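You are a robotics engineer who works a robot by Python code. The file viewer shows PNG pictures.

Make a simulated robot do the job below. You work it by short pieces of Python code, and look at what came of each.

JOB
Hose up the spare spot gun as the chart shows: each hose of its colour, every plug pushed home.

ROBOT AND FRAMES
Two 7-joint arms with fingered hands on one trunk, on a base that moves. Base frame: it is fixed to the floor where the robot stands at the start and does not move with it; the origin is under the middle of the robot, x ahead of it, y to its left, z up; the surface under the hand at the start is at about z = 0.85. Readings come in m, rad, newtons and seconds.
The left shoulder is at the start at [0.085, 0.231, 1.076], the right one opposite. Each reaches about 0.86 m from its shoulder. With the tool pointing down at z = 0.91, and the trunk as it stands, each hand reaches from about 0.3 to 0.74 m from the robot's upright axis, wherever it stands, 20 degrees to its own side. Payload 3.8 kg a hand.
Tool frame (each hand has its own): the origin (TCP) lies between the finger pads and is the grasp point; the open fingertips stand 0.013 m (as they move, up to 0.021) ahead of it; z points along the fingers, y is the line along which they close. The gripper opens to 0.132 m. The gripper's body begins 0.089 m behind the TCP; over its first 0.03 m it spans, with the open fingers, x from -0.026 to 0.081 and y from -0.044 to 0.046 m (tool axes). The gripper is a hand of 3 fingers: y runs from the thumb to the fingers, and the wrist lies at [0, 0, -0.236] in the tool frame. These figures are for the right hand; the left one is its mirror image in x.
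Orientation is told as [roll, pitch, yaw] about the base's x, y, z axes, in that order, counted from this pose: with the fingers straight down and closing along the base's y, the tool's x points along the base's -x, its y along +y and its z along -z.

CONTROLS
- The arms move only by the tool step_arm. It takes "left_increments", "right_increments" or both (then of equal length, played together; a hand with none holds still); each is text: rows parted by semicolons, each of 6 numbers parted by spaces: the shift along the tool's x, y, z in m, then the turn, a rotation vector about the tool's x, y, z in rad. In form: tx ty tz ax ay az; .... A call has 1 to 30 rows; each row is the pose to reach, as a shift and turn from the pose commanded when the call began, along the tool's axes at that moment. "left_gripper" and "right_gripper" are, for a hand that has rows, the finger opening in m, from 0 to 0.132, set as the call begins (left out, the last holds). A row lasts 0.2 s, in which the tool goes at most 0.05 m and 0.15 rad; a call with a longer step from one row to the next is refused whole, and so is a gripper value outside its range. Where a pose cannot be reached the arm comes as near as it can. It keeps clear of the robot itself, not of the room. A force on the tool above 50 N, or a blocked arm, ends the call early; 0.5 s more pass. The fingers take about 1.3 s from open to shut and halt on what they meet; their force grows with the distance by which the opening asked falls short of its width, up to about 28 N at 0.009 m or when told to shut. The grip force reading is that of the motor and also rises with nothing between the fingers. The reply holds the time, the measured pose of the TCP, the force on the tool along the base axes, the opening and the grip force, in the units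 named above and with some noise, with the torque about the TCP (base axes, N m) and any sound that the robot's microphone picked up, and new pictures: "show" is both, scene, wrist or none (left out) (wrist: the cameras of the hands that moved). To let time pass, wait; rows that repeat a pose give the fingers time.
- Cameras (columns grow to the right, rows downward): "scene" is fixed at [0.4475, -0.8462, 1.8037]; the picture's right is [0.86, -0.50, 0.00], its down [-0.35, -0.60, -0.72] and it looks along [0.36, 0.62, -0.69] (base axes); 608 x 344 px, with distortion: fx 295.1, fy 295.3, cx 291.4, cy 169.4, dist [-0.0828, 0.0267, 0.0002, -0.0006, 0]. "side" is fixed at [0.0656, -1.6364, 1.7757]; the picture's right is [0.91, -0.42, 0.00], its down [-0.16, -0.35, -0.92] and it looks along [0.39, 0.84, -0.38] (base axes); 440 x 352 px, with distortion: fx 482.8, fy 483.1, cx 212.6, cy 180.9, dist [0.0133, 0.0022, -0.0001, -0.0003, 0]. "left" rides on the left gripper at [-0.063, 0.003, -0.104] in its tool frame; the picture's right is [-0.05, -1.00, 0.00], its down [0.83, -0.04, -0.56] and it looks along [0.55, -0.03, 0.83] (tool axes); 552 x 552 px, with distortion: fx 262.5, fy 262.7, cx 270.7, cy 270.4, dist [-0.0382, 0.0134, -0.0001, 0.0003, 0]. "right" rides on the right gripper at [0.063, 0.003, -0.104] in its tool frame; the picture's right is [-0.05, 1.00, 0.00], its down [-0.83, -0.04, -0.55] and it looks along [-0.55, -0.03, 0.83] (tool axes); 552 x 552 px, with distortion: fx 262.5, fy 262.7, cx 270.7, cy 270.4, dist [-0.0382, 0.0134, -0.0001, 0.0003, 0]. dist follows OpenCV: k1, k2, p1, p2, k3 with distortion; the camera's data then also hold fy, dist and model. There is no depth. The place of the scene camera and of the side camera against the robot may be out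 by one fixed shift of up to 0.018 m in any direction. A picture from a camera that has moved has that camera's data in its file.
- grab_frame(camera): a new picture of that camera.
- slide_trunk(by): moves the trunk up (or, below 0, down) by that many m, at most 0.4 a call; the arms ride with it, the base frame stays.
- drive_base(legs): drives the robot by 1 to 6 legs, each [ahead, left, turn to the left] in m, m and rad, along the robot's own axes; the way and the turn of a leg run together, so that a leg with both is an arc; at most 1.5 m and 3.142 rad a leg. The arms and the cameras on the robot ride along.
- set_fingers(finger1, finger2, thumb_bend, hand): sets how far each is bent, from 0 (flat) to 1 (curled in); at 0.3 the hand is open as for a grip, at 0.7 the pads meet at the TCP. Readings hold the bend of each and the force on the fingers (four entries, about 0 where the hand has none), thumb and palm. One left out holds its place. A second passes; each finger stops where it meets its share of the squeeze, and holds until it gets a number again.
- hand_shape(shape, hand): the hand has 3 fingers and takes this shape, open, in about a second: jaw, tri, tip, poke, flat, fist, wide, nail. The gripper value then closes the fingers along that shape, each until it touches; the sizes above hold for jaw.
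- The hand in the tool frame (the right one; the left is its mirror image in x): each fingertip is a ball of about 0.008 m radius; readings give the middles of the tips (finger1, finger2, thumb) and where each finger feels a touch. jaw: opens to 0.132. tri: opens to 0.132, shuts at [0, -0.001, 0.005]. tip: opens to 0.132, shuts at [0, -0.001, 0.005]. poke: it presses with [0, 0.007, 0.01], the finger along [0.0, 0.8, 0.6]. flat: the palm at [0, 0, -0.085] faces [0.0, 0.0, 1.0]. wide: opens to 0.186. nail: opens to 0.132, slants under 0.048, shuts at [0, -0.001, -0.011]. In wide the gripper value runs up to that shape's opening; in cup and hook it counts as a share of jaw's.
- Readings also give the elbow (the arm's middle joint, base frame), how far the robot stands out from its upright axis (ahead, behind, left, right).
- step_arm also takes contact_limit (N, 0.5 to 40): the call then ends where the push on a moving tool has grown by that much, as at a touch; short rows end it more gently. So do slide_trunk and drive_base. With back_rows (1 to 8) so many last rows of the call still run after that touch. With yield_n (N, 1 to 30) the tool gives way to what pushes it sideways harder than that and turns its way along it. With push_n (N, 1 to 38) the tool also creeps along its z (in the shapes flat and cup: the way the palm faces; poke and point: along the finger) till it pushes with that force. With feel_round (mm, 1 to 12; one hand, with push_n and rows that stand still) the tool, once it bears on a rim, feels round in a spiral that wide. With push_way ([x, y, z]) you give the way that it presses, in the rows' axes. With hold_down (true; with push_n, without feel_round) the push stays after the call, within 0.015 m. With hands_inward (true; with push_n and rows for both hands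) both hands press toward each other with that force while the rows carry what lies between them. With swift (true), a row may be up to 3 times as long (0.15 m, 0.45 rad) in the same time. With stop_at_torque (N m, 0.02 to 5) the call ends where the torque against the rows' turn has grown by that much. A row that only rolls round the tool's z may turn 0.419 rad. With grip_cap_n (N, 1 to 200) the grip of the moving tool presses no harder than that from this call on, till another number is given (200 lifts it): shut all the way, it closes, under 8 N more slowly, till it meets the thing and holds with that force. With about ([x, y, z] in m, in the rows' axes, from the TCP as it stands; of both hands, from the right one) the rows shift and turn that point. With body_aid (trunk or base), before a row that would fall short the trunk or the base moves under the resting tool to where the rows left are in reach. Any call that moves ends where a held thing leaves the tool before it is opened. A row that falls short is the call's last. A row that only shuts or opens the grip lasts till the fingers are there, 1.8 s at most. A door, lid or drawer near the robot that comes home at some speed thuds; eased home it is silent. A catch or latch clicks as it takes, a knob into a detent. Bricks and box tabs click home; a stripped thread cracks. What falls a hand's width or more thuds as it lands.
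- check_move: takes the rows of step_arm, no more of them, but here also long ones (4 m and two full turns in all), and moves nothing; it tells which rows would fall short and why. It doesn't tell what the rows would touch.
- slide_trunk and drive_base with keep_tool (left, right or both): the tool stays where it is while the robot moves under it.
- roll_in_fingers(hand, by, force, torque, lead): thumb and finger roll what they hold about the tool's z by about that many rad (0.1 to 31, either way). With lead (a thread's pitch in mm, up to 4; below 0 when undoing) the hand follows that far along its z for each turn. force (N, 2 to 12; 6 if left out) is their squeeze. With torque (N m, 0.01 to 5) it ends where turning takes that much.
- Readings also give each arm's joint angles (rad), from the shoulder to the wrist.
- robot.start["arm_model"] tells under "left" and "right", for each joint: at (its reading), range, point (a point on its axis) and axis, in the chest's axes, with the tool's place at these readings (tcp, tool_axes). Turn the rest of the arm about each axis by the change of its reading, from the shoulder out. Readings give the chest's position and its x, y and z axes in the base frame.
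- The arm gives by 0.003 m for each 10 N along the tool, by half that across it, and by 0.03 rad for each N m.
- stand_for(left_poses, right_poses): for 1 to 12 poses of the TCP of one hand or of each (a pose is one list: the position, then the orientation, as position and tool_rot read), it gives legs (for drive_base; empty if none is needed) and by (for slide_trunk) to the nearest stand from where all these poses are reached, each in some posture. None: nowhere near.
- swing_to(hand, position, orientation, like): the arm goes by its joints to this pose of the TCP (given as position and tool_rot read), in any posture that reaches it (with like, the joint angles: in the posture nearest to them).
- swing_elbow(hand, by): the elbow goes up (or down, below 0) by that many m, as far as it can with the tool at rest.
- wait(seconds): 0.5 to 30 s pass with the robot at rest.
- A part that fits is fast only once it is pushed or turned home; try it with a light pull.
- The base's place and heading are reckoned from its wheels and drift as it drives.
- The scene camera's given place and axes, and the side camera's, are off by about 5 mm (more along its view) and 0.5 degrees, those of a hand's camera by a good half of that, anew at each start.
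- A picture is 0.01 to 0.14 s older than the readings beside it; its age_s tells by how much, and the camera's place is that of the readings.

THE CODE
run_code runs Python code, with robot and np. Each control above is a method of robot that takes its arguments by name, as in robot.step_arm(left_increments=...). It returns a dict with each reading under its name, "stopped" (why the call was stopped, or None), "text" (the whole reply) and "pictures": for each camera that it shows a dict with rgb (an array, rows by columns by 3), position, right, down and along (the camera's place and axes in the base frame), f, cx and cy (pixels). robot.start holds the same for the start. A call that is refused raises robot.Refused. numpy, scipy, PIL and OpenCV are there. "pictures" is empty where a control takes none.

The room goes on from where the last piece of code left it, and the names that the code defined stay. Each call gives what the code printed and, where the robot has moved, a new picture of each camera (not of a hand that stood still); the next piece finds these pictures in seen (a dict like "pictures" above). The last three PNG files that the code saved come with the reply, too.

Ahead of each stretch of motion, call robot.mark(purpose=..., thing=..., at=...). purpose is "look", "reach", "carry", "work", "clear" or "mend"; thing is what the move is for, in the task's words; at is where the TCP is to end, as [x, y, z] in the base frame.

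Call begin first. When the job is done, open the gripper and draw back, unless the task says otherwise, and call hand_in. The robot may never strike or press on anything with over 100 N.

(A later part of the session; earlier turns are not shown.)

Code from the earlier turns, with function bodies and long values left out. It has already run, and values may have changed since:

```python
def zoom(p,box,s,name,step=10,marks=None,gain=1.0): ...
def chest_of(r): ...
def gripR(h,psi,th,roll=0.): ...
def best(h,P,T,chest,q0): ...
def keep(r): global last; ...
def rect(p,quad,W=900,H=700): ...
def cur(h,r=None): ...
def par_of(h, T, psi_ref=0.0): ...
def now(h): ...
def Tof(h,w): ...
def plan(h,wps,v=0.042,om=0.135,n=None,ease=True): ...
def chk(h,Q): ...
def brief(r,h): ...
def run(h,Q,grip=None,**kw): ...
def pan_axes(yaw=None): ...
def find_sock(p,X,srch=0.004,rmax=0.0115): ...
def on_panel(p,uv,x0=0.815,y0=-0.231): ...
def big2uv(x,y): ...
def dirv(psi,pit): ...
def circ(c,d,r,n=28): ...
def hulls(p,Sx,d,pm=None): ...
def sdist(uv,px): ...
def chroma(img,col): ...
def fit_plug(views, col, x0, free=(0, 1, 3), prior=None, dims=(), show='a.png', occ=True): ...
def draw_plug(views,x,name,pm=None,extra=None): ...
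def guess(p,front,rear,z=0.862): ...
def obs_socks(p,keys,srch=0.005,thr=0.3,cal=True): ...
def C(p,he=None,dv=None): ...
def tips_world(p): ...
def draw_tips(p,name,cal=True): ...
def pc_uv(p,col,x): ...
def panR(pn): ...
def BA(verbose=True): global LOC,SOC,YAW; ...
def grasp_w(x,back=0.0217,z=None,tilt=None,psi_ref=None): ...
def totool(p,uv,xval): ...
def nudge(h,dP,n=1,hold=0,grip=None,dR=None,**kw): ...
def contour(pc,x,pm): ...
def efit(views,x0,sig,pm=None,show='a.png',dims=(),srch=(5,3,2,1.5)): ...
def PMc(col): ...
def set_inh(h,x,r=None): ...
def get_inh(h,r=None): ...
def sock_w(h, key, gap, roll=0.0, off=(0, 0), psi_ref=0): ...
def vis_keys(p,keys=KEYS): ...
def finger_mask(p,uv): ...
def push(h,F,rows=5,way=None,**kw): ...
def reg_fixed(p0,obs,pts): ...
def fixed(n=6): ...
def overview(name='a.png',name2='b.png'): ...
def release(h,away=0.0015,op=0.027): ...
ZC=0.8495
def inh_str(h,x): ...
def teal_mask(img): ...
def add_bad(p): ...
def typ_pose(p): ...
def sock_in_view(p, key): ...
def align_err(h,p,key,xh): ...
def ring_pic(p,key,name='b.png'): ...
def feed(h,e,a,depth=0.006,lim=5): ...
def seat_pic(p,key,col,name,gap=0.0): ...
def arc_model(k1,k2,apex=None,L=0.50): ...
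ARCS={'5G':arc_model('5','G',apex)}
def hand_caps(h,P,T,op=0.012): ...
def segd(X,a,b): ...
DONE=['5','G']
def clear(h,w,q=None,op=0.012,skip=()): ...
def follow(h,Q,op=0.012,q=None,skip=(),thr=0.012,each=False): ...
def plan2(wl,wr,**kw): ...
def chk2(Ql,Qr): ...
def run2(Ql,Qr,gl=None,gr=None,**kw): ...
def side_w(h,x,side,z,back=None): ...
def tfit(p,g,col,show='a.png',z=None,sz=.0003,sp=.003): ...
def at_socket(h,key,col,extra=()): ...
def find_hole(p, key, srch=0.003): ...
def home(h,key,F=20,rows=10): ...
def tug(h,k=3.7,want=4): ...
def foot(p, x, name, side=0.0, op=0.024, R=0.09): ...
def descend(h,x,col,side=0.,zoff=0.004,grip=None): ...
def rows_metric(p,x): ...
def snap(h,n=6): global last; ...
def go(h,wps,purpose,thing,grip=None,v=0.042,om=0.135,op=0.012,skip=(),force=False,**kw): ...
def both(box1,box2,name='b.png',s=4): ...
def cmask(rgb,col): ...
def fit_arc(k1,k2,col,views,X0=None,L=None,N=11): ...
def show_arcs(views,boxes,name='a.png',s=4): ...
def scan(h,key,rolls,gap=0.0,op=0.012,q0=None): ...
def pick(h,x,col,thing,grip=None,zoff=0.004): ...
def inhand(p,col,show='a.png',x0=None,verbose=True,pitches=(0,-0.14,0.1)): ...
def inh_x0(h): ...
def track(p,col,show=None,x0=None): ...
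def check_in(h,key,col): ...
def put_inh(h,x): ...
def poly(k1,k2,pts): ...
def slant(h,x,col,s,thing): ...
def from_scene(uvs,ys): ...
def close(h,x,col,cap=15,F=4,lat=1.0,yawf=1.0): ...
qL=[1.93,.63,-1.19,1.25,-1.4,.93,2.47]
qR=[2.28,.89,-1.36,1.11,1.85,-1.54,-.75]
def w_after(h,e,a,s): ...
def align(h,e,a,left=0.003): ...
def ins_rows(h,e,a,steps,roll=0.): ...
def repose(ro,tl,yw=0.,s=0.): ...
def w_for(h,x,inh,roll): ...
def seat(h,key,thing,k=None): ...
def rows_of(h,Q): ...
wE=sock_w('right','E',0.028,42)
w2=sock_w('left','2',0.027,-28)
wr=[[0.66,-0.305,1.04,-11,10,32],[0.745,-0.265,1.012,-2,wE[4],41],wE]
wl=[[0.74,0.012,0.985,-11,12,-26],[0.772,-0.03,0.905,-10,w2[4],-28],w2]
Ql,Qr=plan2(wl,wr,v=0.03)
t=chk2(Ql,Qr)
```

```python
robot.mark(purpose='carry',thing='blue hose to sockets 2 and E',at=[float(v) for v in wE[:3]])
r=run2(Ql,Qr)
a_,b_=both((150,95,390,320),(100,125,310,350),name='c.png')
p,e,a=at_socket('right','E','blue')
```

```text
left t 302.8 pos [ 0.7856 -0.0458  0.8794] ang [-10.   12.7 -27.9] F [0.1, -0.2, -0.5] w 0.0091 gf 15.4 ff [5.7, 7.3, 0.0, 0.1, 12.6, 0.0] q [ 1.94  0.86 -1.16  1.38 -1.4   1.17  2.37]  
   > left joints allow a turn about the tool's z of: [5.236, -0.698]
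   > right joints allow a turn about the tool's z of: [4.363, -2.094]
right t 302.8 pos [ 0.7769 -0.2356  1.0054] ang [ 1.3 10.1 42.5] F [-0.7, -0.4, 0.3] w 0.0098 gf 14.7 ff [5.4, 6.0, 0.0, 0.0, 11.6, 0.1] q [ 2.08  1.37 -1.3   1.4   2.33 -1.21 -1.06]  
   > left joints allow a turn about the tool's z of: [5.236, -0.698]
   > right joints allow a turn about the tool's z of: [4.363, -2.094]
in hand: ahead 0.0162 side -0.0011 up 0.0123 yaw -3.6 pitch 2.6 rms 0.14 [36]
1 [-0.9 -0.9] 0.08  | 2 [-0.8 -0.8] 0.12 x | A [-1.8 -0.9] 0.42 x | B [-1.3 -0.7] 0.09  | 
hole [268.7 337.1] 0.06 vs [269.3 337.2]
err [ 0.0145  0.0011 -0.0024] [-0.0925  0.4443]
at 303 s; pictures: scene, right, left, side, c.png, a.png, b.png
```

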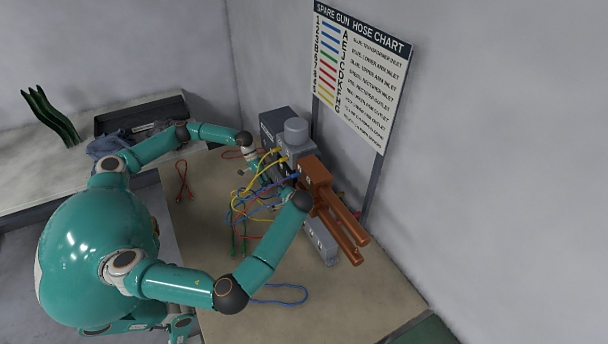

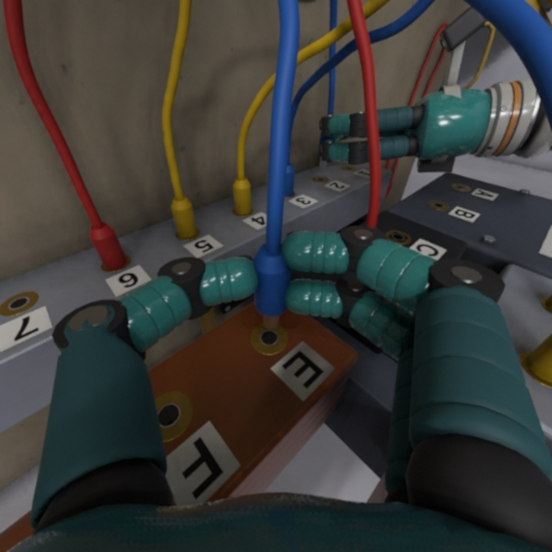

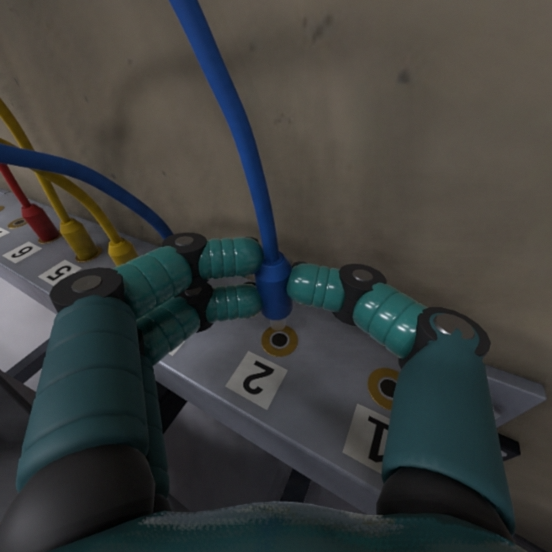

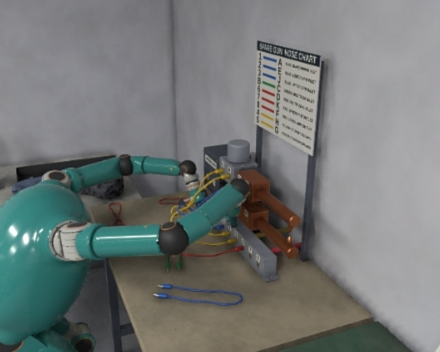

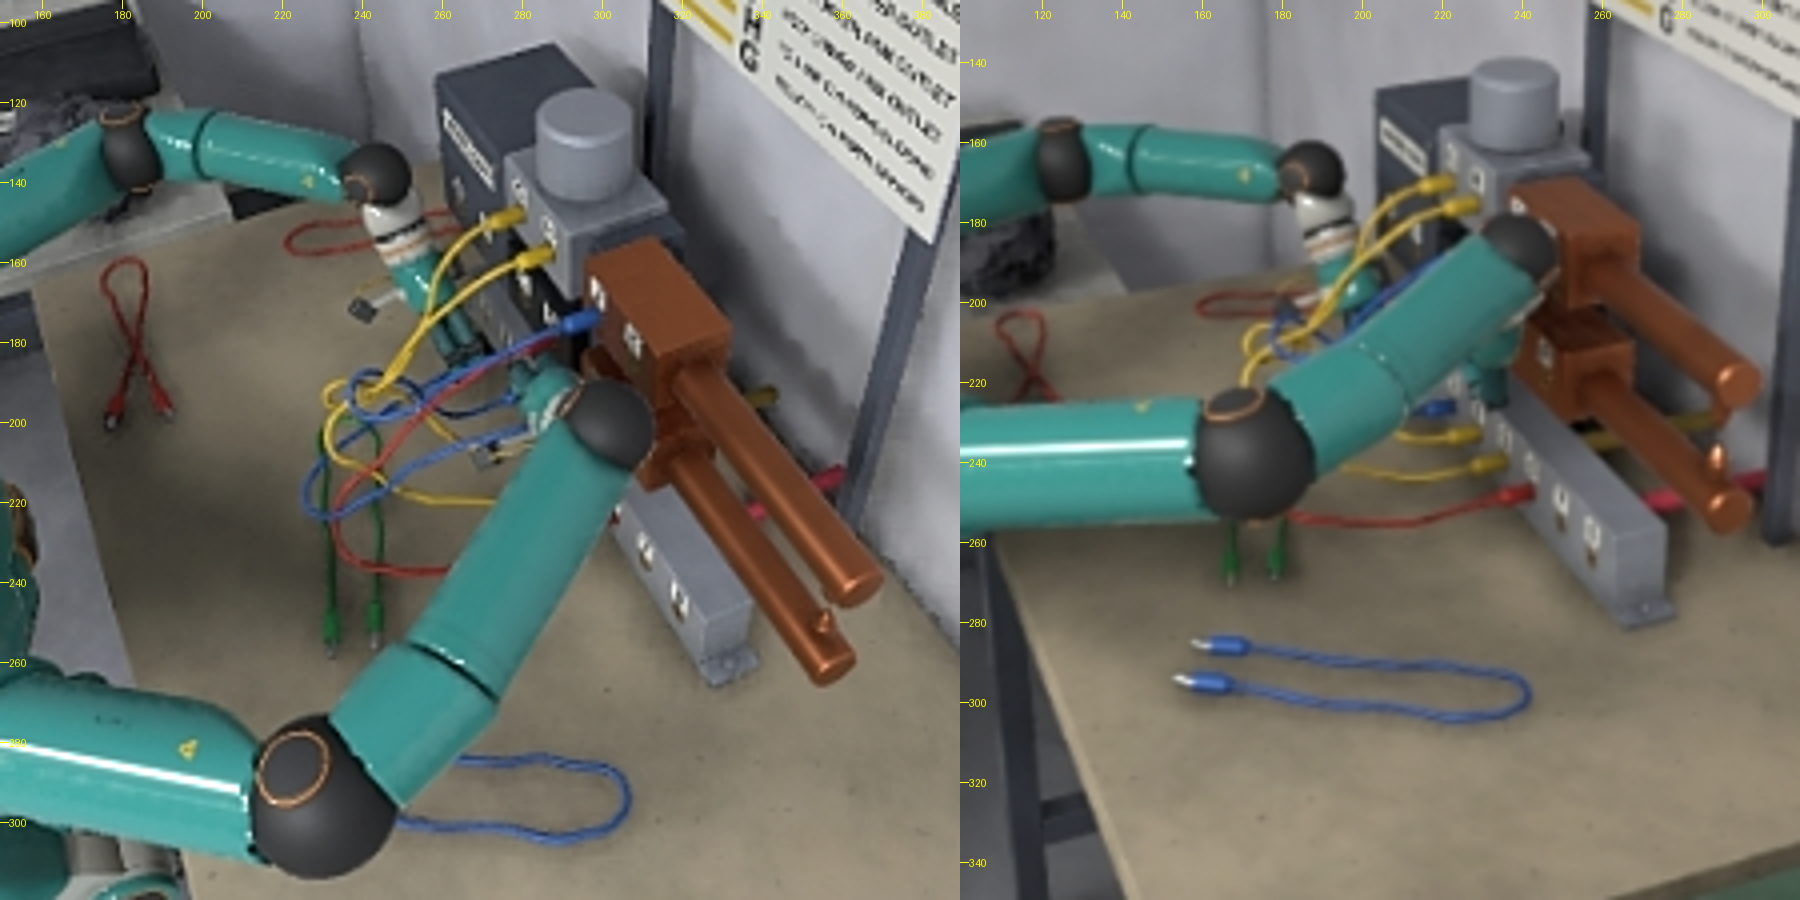

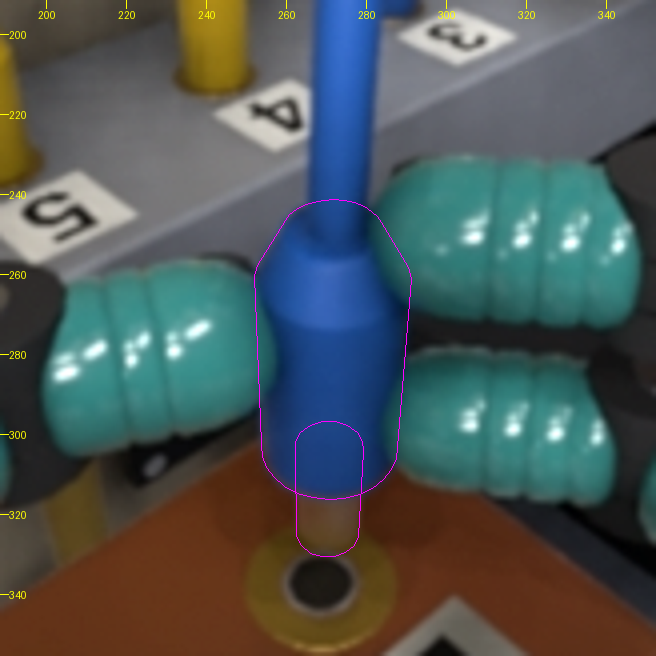

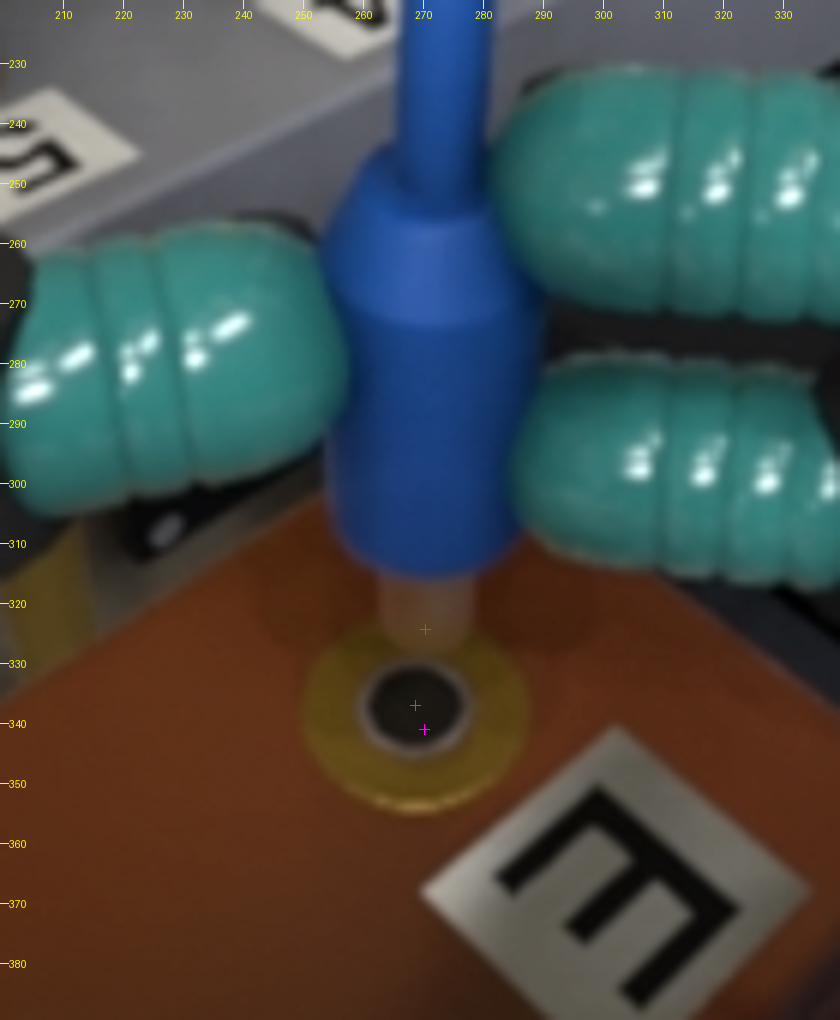

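```python
put_inh('right',[0.0169,-0.0011,0.0117,-3.6,2.8]);e,a=align_err('right',p,'E',get_inh('right'));print(e,a)
robot.mark(purpose='work',thing='blue hose plug into socket E',at=[float(v) for v in sock_w('right','E',0,42)[:3]])
r=feed('right',e,a,depth=0.0085)
p,e,a=check_in('right','E','blue')
```

```text
[ 0.0139  0.0007 -0.002 ] [0.0063 0.2699]
right t 305.0 pos [ 0.7961 -0.2358  1.0046] ang [ 1.5 10.6 42.1] F [-1.8, 0.7, -0.7] w 0.0082 gf 15.2 ff [5.7, 7.7, 0.0, 0.1, 13.9, 0.1] q [ 2.08  1.31 -1.32  1.29  2.33 -1.23 -1.11] STOP stopped in row 6 (right hand): the force on the tool changed by as much as was asked; the commanded pose now lies on the row's line, as far along as the tool got
   > right joints allow a turn about the tool's z of: [4.363, -1.92]
   > stopped in row 6 (right hand): the force on the tool changed by as much as was asked; the commanded pose now lies on the row's line, as far along as the tool got
in hand: ahead 0.0169 side -0.0008 up 0.0118 yaw -4.2 pitch 4.4 rms 0.23 [36]
ring [269.5 317.7] 0.54 err [-0.0048  0.0001 -0.0008] [ 1.6472 -0.9079]
at 305 s; pictures: scene, right, side, a.png, b.png
```

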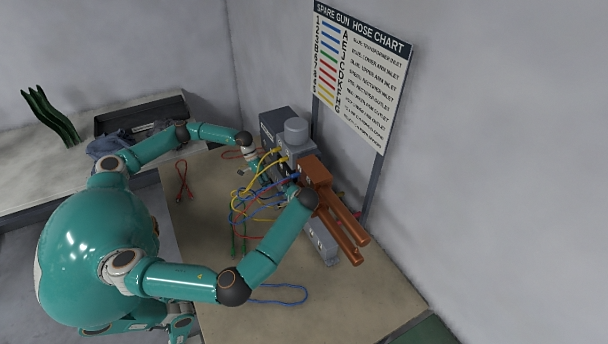

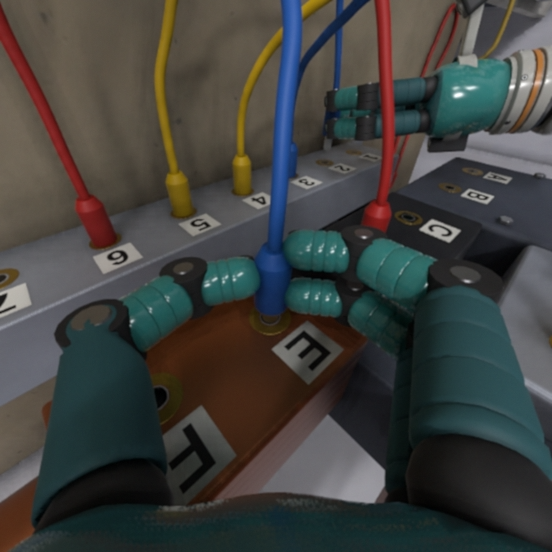

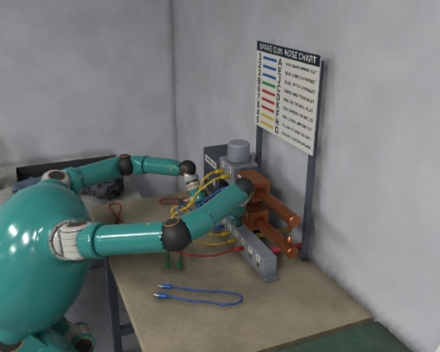

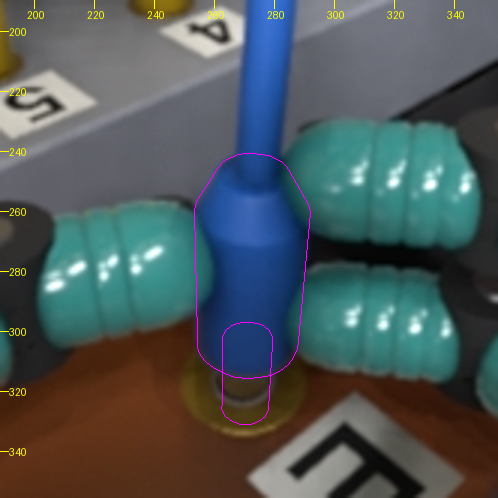

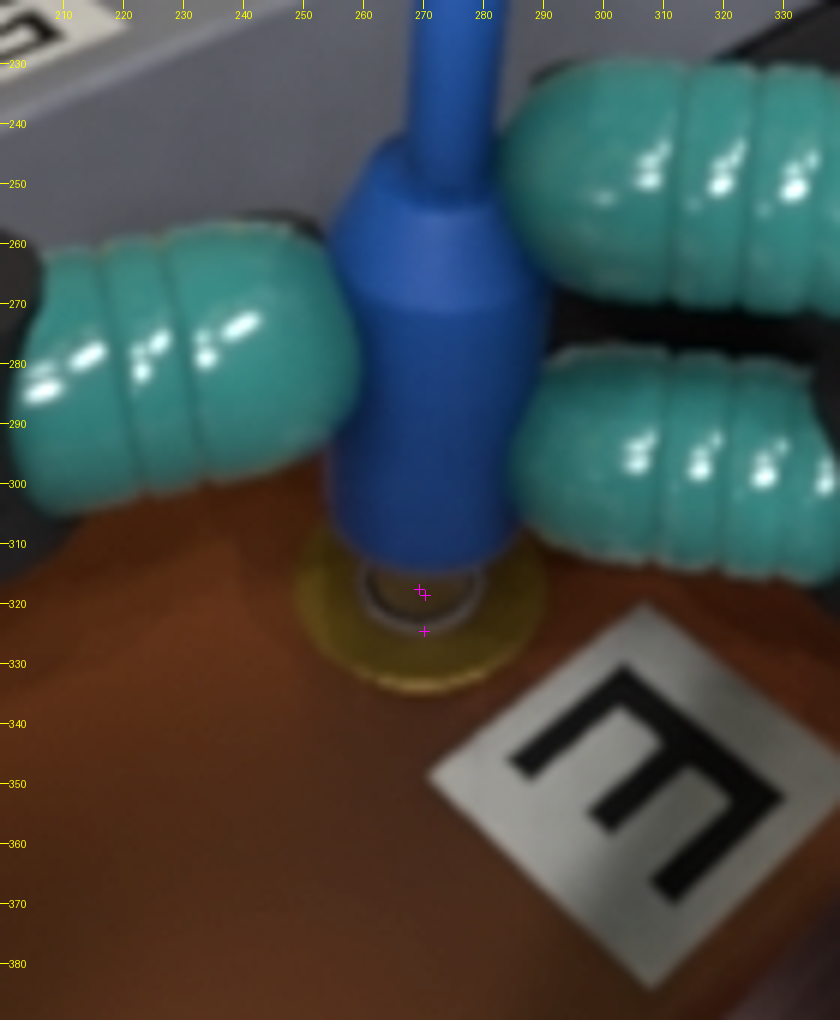

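```python
ok=seat('right','E','blue');print(ok,DONE)
```

```text
right t 307.3 pos [ 0.8078 -0.2376  1.0047] ang [ 1.7 10.4 42. ] F [-17.5, -0.2, -1.9] w 0.0082 gf 15.5 ff [8.4, 7.4, 0.0, 0.0, 16.1, 0.0] q [ 2.08  1.26 -1.31  1.21  2.33 -1.27 -1.14]  
   > right joints allow a turn about the tool's z of: [4.363, -1.92]
   > heard: snap
[-10.91, -0.73, -0.41] [0.02, -0.17, -0.13] [[0.0096, 0.0066, -0.0096], [-0.0109, 0.0063, -0.0108], [-0.0009, -0.0078, -0.0113]]
right t 308.0 pos [ 0.8059 -0.2356  1.0034] ang [ 1.4 10.7 42.1] F [1.2, -2.3, 0.1] w 0.0081 gf 14.6 ff [5.7, 7.9, 0.0, 0.0, 15.0, 0.0] q [ 2.08  1.28 -1.3   1.24  2.32 -1.25 -1.13]  
   > right joints allow a turn about the tool's z of: [4.363, -1.92]
pull 1.3 N
right t 308.5 pos [ 0.8057 -0.2356  1.0035] ang [ 1.5 10.7 42.1] F [4.5, -1.3, -1.2] w 0.0079 gf 14.9 ff [5.2, 7.5, 0.1, 0.0, 14.6, 0.1] q [ 2.08  1.28 -1.3   1.24  2.32 -1.25 -1.13]  
   > right joints allow a turn about the tool's z of: [4.363, -1.92]
pull 4.6 N
right t 310.1 pos [ 0.8055 -0.2356  1.0035] ang [ 1.5 10.5 42.1] F [0.0, 0.1, 1.3] w 0.0246 gf 0.1 ff [0.0, 0.0, 0.0, 0.0, 0.0, 0.0] q [ 2.08  1.28 -1.3   1.23  2.32 -1.25 -1.13]  
   > right joints allow a turn about the tool's z of: [4.363, -1.92]
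True ['5', 'G', '6', 'D', '4', 'H', 'J', '3', 'E']
at 310 s; pictures: scene, right, side, b.png
```

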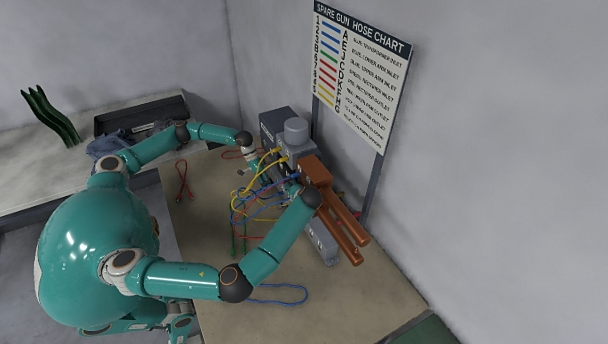

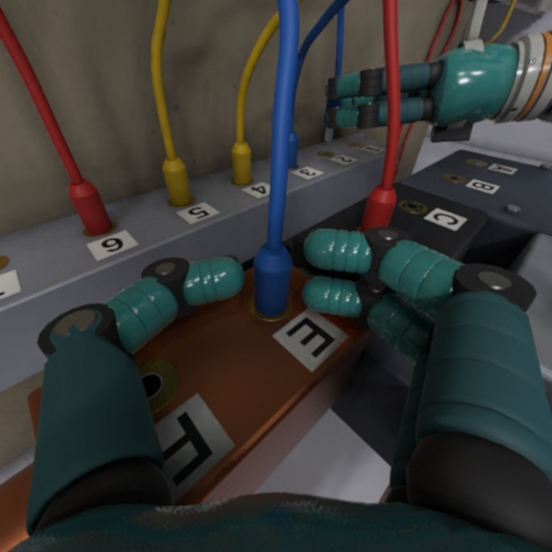

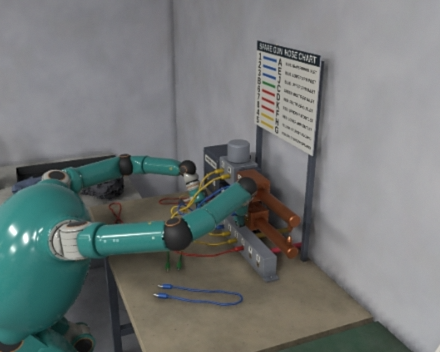

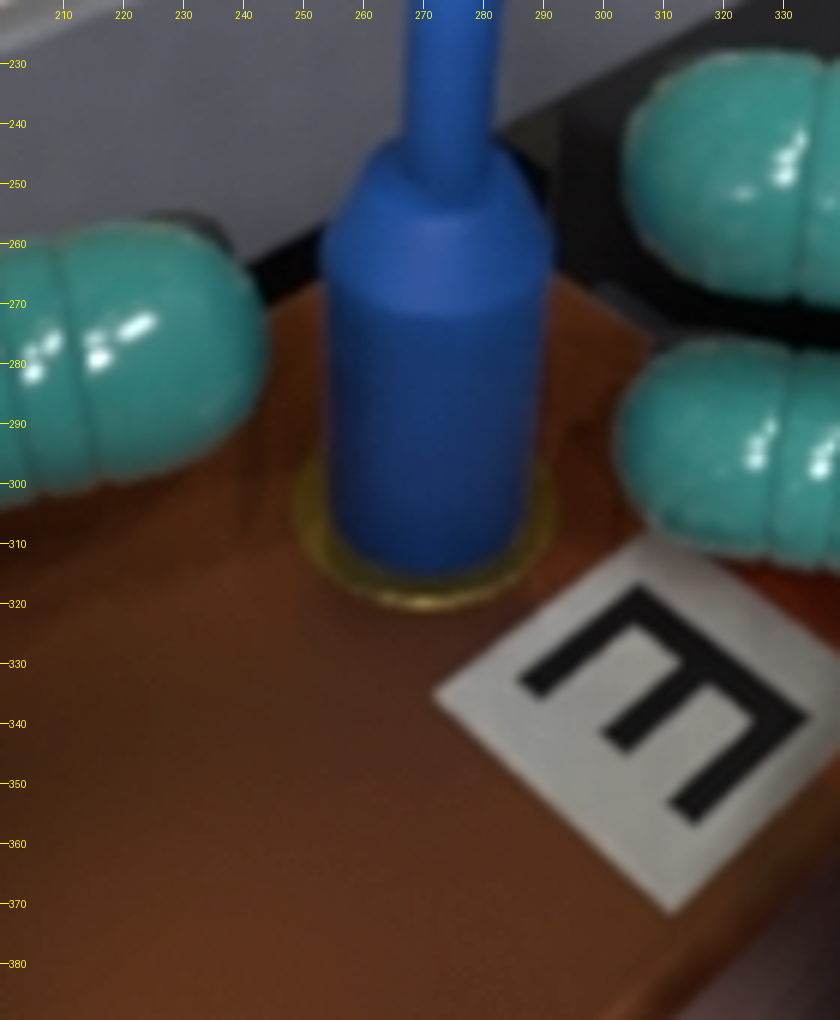

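```python
p,e,a=at_socket('left','2','blue')
```

```text
in hand: ahead 0.0194 side 0.0029 up 0.0092 yaw 6.1 pitch -0.2 rms 0.17 [35]
7 [ 0.  -0.8] 0.59 x | 
hole [278.3 339.2] 0.03 vs [276.1 340.2]
err [0.0137 0.0005 0.0002] [-0.1629  0.7285]
at 310 s; pictures: a.png, b.png
```

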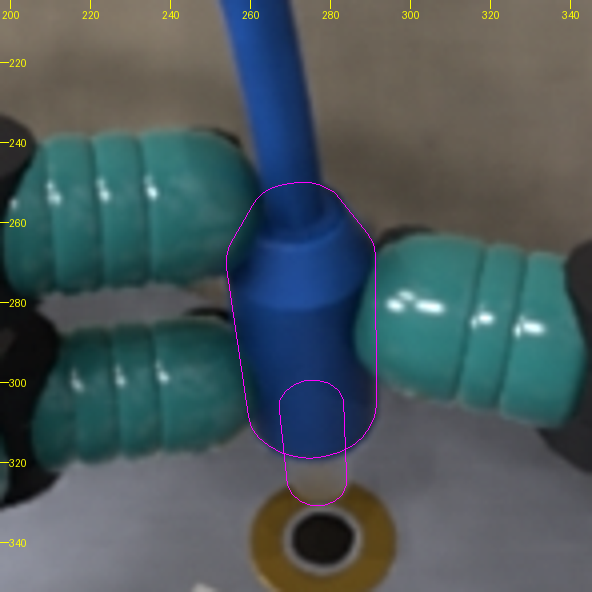

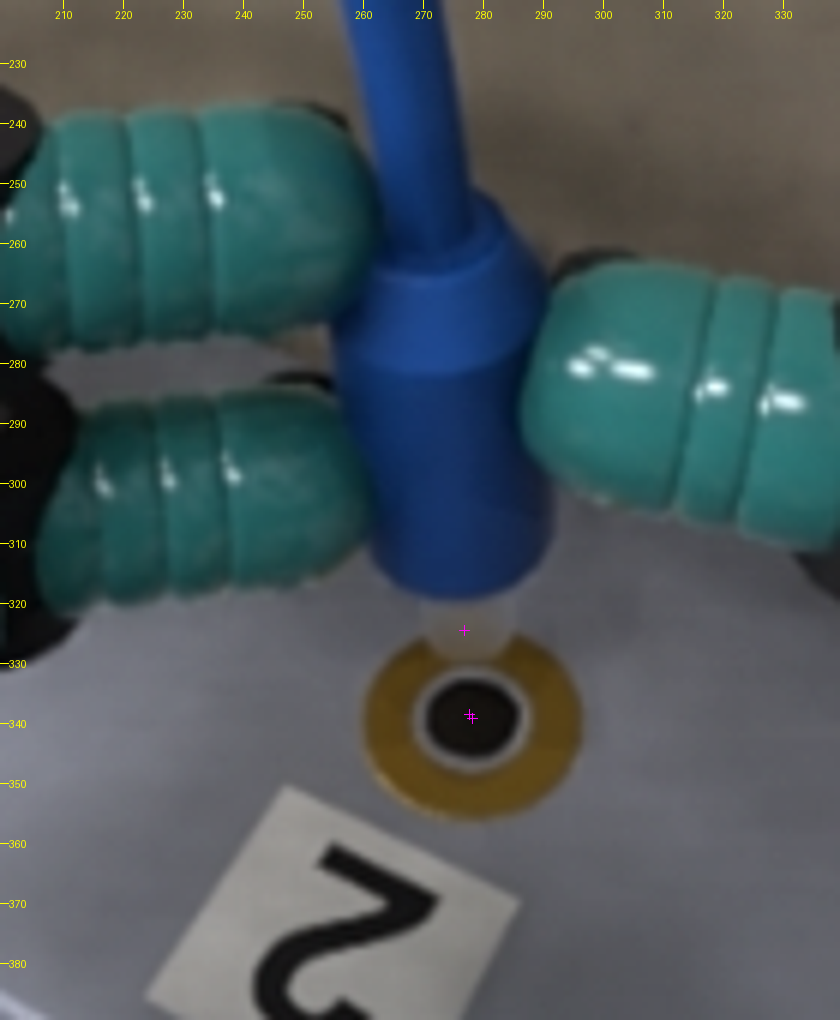

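```python
put_inh('left',[0.0187,0.003,0.0099,6.1,-0.4]);e,a=align_err('left',p,'2',get_inh('left'));print(e,a)
robot.mark(purpose='work',thing='blue hose plug into socket 2',at=[float(v) for v in sock_w('left','2',0,-28)[:3]])
r=feed('left',e,a,depth=0.0085)
p,e,a=check_in('left','2','blue')
```

```text
[ 0.0143  0.0001 -0.0003] [-0.1021  0.9182]
left t 311.9 pos [ 0.8071 -0.0477  0.8787] ang [-10.4  13.6 -27.9] F [-4.9, 0.4, -0.1] w 0.0091 gf 15.2 ff [6.6, 7.0, 0.1, 0.0, 13.1, 0.1] q [ 1.94  0.81 -1.16  1.27 -1.4   1.17  2.3 ]  
   > left joints allow a turn about the tool's z of: [5.236, -0.698]
in hand: ahead 0.0189 side 0.0036 up 0.0103 yaw 6.7 pitch 1.4 rms 0.33 [36]
ring [277.6 318.6] 0.11 err [-0.0062  0.0002 -0.0007] [-1.263  -1.2902]
at 312 s; pictures: scene, left, side, a.png, b.png
```

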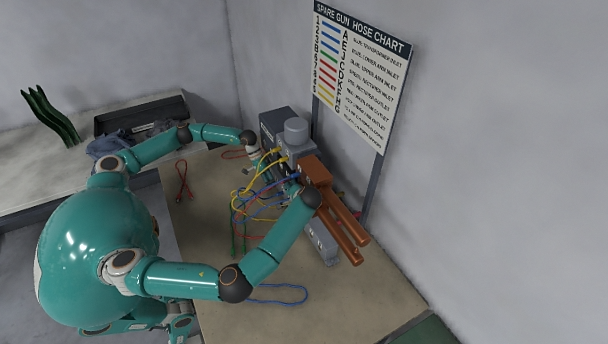

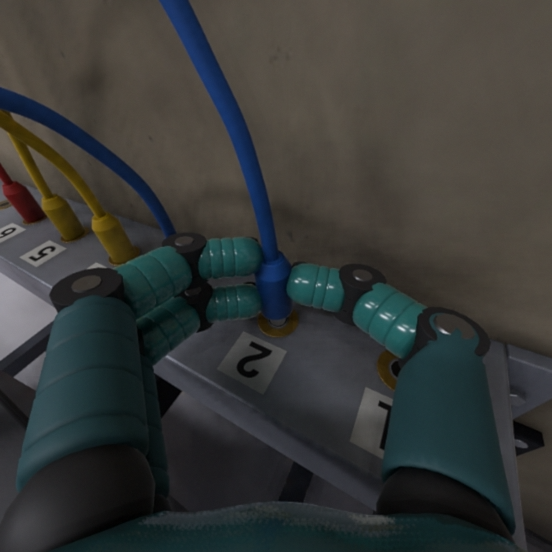

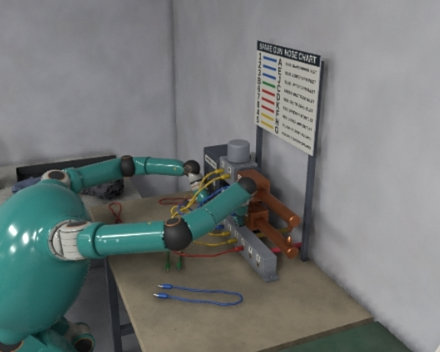

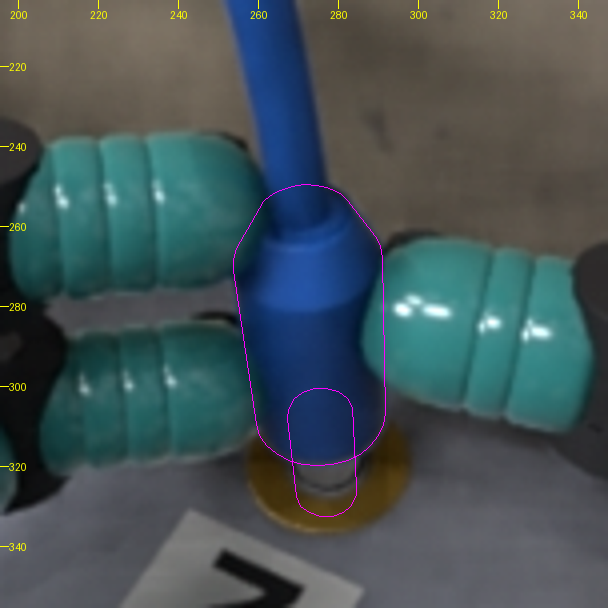

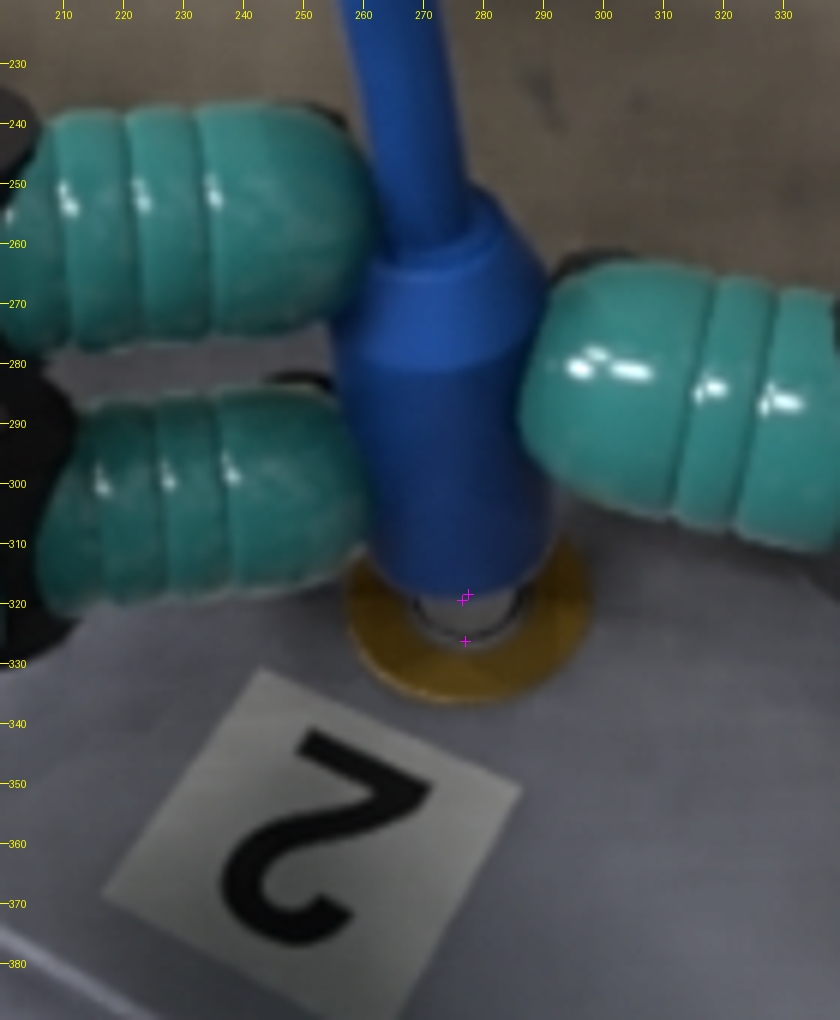

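```python
ok=seat('left','2','blue');print(ok,DONE)
```

```text
left t 314.1 pos [ 0.818  -0.0485  0.8769] ang [-10.3  13.3 -27.8] F [-21.5, 4.6, 0.1] w 0.0091 gf 15.4 ff [9.1, 7.3, 0.0, 0.1, 16.9, 0.0] q [ 1.95  0.77 -1.16  1.18 -1.38  1.19  2.25]  
   > left joints allow a turn about the tool's z of: [5.236, -0.698]
   > heard: snap
[-11.45, 2.17, 0.25] [-0.05, -0.16, 0.09] [[-0.0106, 0.0066, -0.0105], [0.0098, 0.0057, -0.0094], [0.001, -0.0072, -0.0109]]
left t 314.8 pos [ 0.8162 -0.0461  0.877 ] ang [-10.4  14.1 -28. ] F [8.3, -1.2, 0.2] w 0.0085 gf 15.3 ff [4.6, 7.9, 0.0, 0.1, 11.7, 0.0] q [ 1.94  0.8  -1.16  1.24 -1.4   1.17  2.28]  
   > left joints allow a turn about the tool's z of: [5.236, -0.698]
pull 8.4 N
left t 316.9 pos [ 0.8165 -0.0458  0.8774] ang [-10.2  14.  -28. ] F [0.0, 0.6, -0.7] w 0.0238 gf 0.0 ff [0.0, 0.0, 0.1, 0.0, 0.1, 0.0] q [ 1.94  0.79 -1.16  1.23 -1.4   1.18  2.27]  
   > left joints allow a turn about the tool's z of: [5.236, -0.698]
True ['5', 'G', '6', 'D', '4', 'H', 'J', '3', 'E', '2']
at 317 s; pictures: scene, left, side, b.png
```

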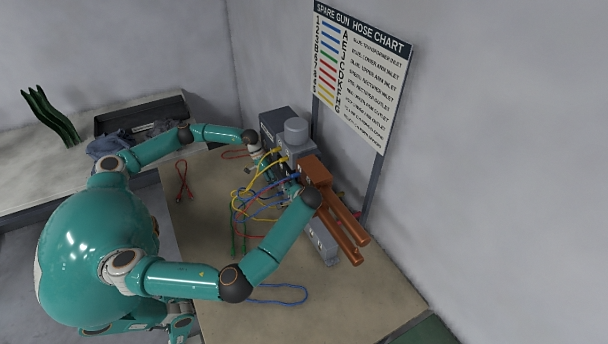

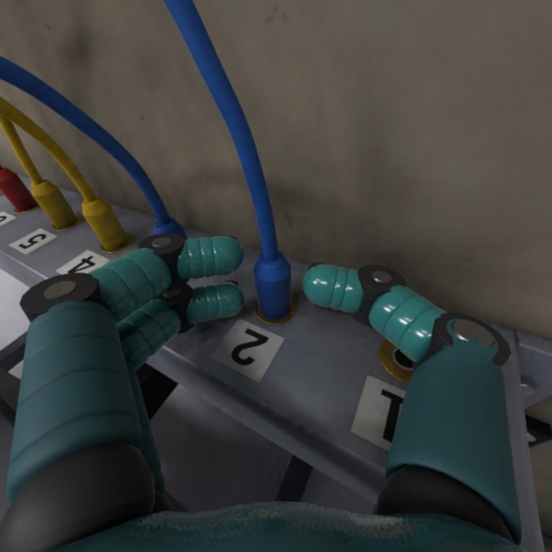

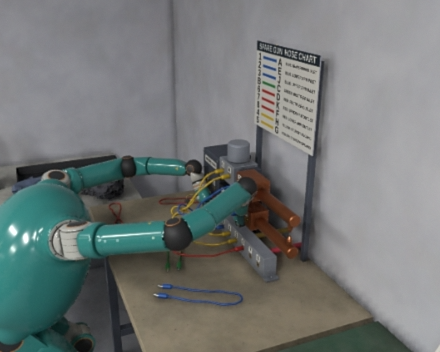

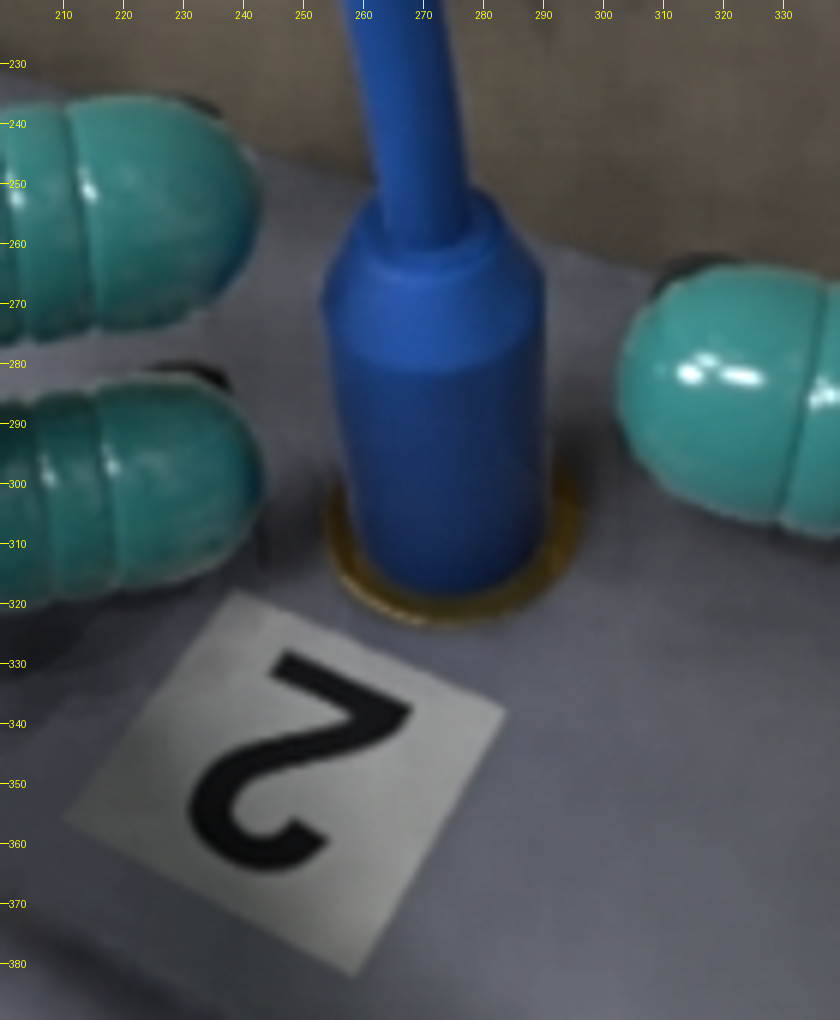

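```python
a_,b_=fixed(8);pl=snap('left');pr=snap('right')
X0=poly('2','E',[[0.70,-0.06,0.885],[0.62,-0.10,0.90],[0.565,-0.16,0.935],[0.585,-0.215,0.97],[0.67,-0.235,0.995]])
ARCS['2E']=fit_arc('2','E','blue',[a_,b_,C(pl),C(pr)],X0,L=0.5,N=15)
show_arcs([a_,C(pr)],[np.array((200,140,330,270)),np.array((0,0,552,552))],'a.png')
zoom(a_,(205,150,305,270),9,'b.png',gain=1.3)
```

```text
2E len 0.531 [[0.803, -0.042, 0.886], [0.75, -0.049, 0.886], [0.699, -0.066, 0.887], [0.65, -0.088, 0.895], [0.609, -0.121, 0.907], [0.594, -0.165, 0.933], [0.601, -0.208, 0.963], [0.642, -0.226, 0.987], [0.694, -0.224, 1.001], [0.747, -0.23, 1.005]]
at 317 s; pictures: a.png, b.png
```

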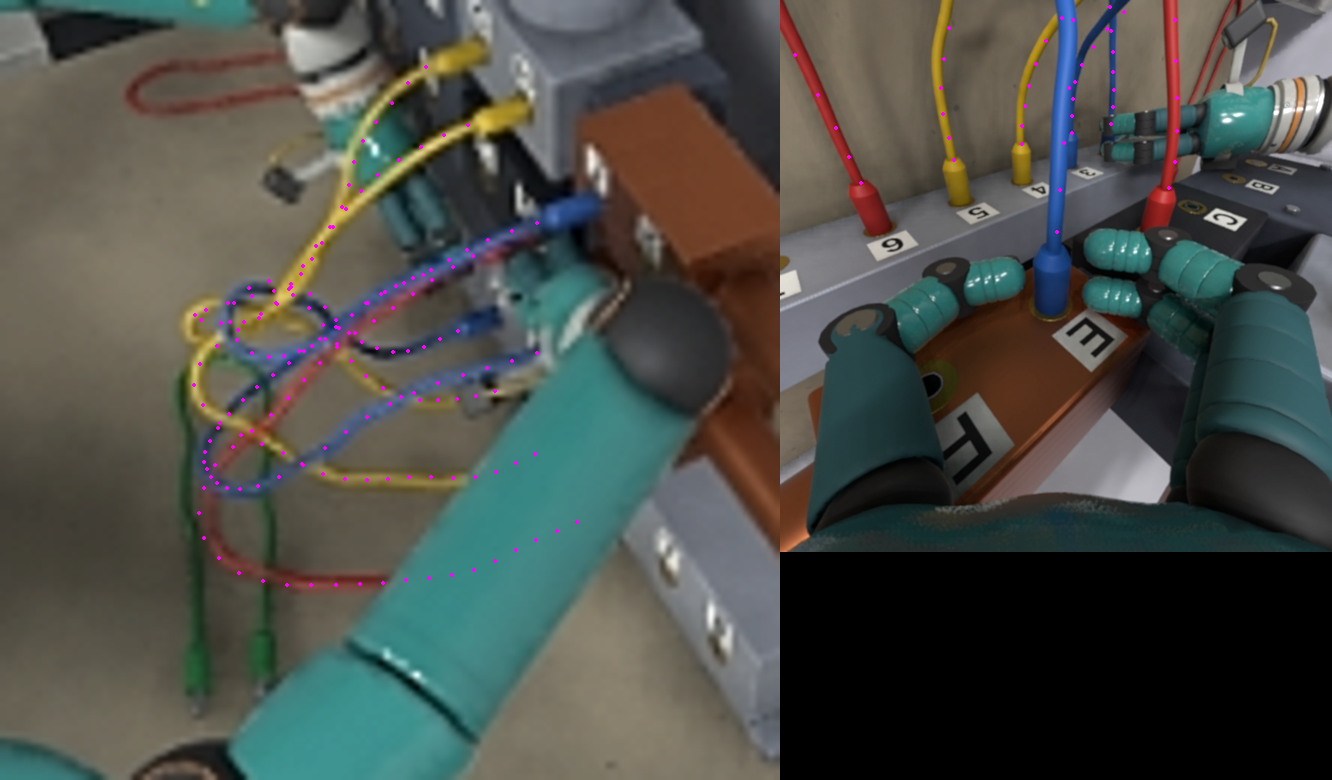

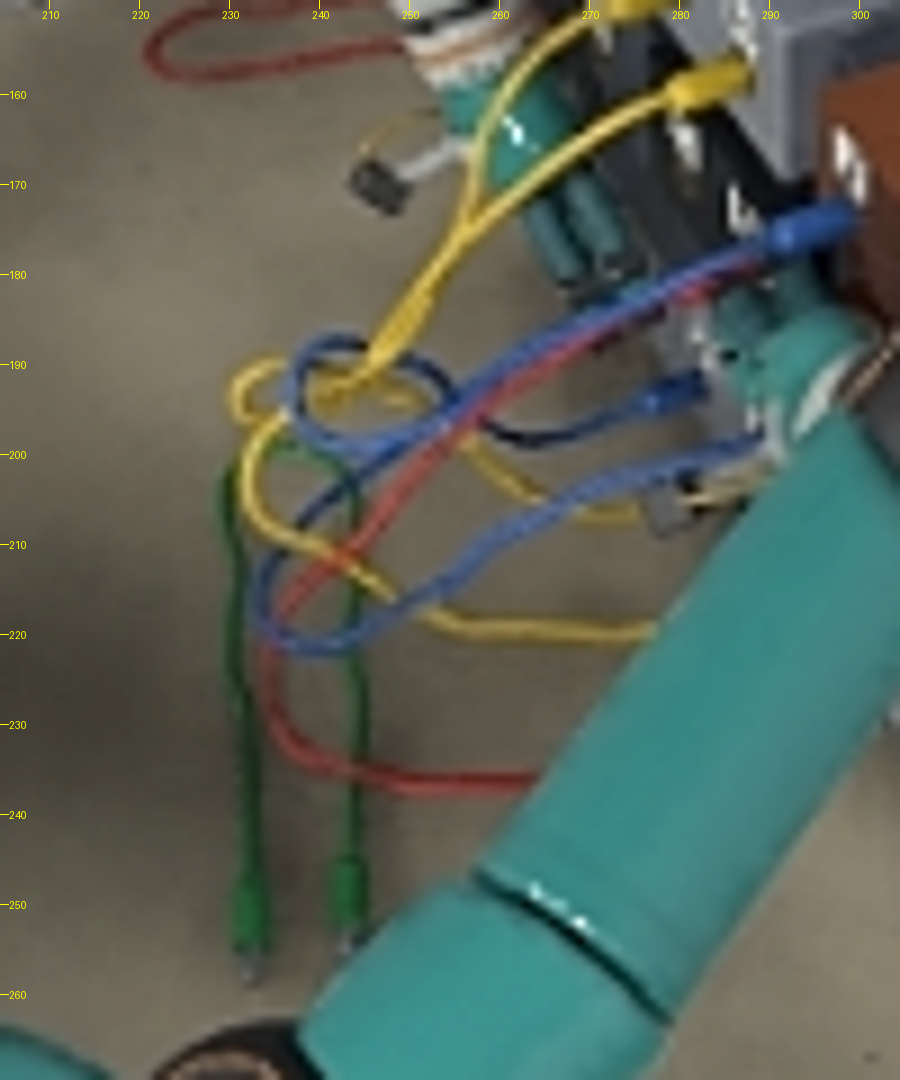

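```python
gF=guess(a_,(232.3,255.5),(232,245.5),0.862);gR=guess(a_,(243,252.5),(243.3,243),0.862)
print(gF[:3].round(4),np.degrees(gF[3]),gR[:3].round(4),np.degrees(gR[3]))
c=chest_of(last)
for h,q0 in (('left',qL),('right',qR)):
  for nm,g in (('front',gF),('rear',gR)):
    for rev in (0,180):
        ps=np.degrees(g[3])+rev;d=dirv(g[3],0)
        w=np.r_[(g[:3]-d*0.018)[:2],ZC,ps,10,0]
        q,e=best(h,w[:3],Tof(h,w),c,np.array(q0));o=clear(h,w,q,0.024)
        print(h,nm,rev,w.round(3),'e%.3f'%e,q.round(2),{k:(round(float(v[0]),3),v[1]) for k,v in o.items() if v[0]<0.02})
```

```text
[ 0.537  -0.2575  0.862 ] -110.93579824790696 [ 0.5754 -0.2664  0.862 ] -115.44855860762154
left front 0 [   0.543   -0.241    0.85  -110.936   10.       0.   ] e0.000 [ 2.26  0.31 -1.42  1.51 -1.36  1.3   1.3 ] {'5G': (0.018, 'cam'), '6D': (-0.004, 'cam'), '2E': (-0.0, 'cam')}
left front 180 [ 0.543 -0.241  0.85  69.064 10.     0.   ] e0.226 [ 2.31 -0.31 -0.    0.06 -2.83  1.85  2.97] {'6D': (0.003, 'prox')}
left rear 0 [   0.583   -0.25     0.85  -115.449   10.       0.   ] e0.000 [ 2.26  0.26 -1.43  1.31 -1.31  1.33  1.06] {'5G': (-0.009, 'cam'), '6D': (-0.008, 'cam'), '2E': (-0.011, 'palm')}
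left rear 180 [ 0.583 -0.25   0.85  64.551 10.     0.   ] e0.189 [ 2.3  -0.3  -0.01  0.06 -2.83  1.79  2.97] {'6D': (0.0, 'prox'), '3J': (0.018, 'fore')}
right front 0 [   0.543   -0.241    0.85  -110.936   10.       0.   ] e0.000 [ 2.2   1.28 -1.57  2.27  1.78 -1.52  1.79] {'5G': (0.018, 'cam'), '6D': (-0.014, 'prox'), '2E': (-0.0, 'cam')}
right front 180 [ 0.543 -0.241  0.85  69.064 10.     0.   ] e0.000 [ 1.41  1.41 -0.67  2.39  1.65 -1.55 -1.45] {'6D': (0.015, 'prox')}
right rear 0 [   0.583   -0.25     0.85  -115.449   10.       0.   ] e0.000 [ 2.19  1.27 -1.59  2.12  1.78 -1.53  1.73] {'5G': (-0.009, 'cam'), '6D': (-0.013, 'prox'), '2E': (-0.011, 'palm')}
right rear 180 [ 0.583 -0.25   0.85  64.551 10.     0.   ] e0.000 [ 1.7   1.5  -1.04  2.27  1.68 -1.38 -1.5 ] {'6D': (0.012, 'prox')}
at 317 s; pictures: none, as the robot has not moved
```

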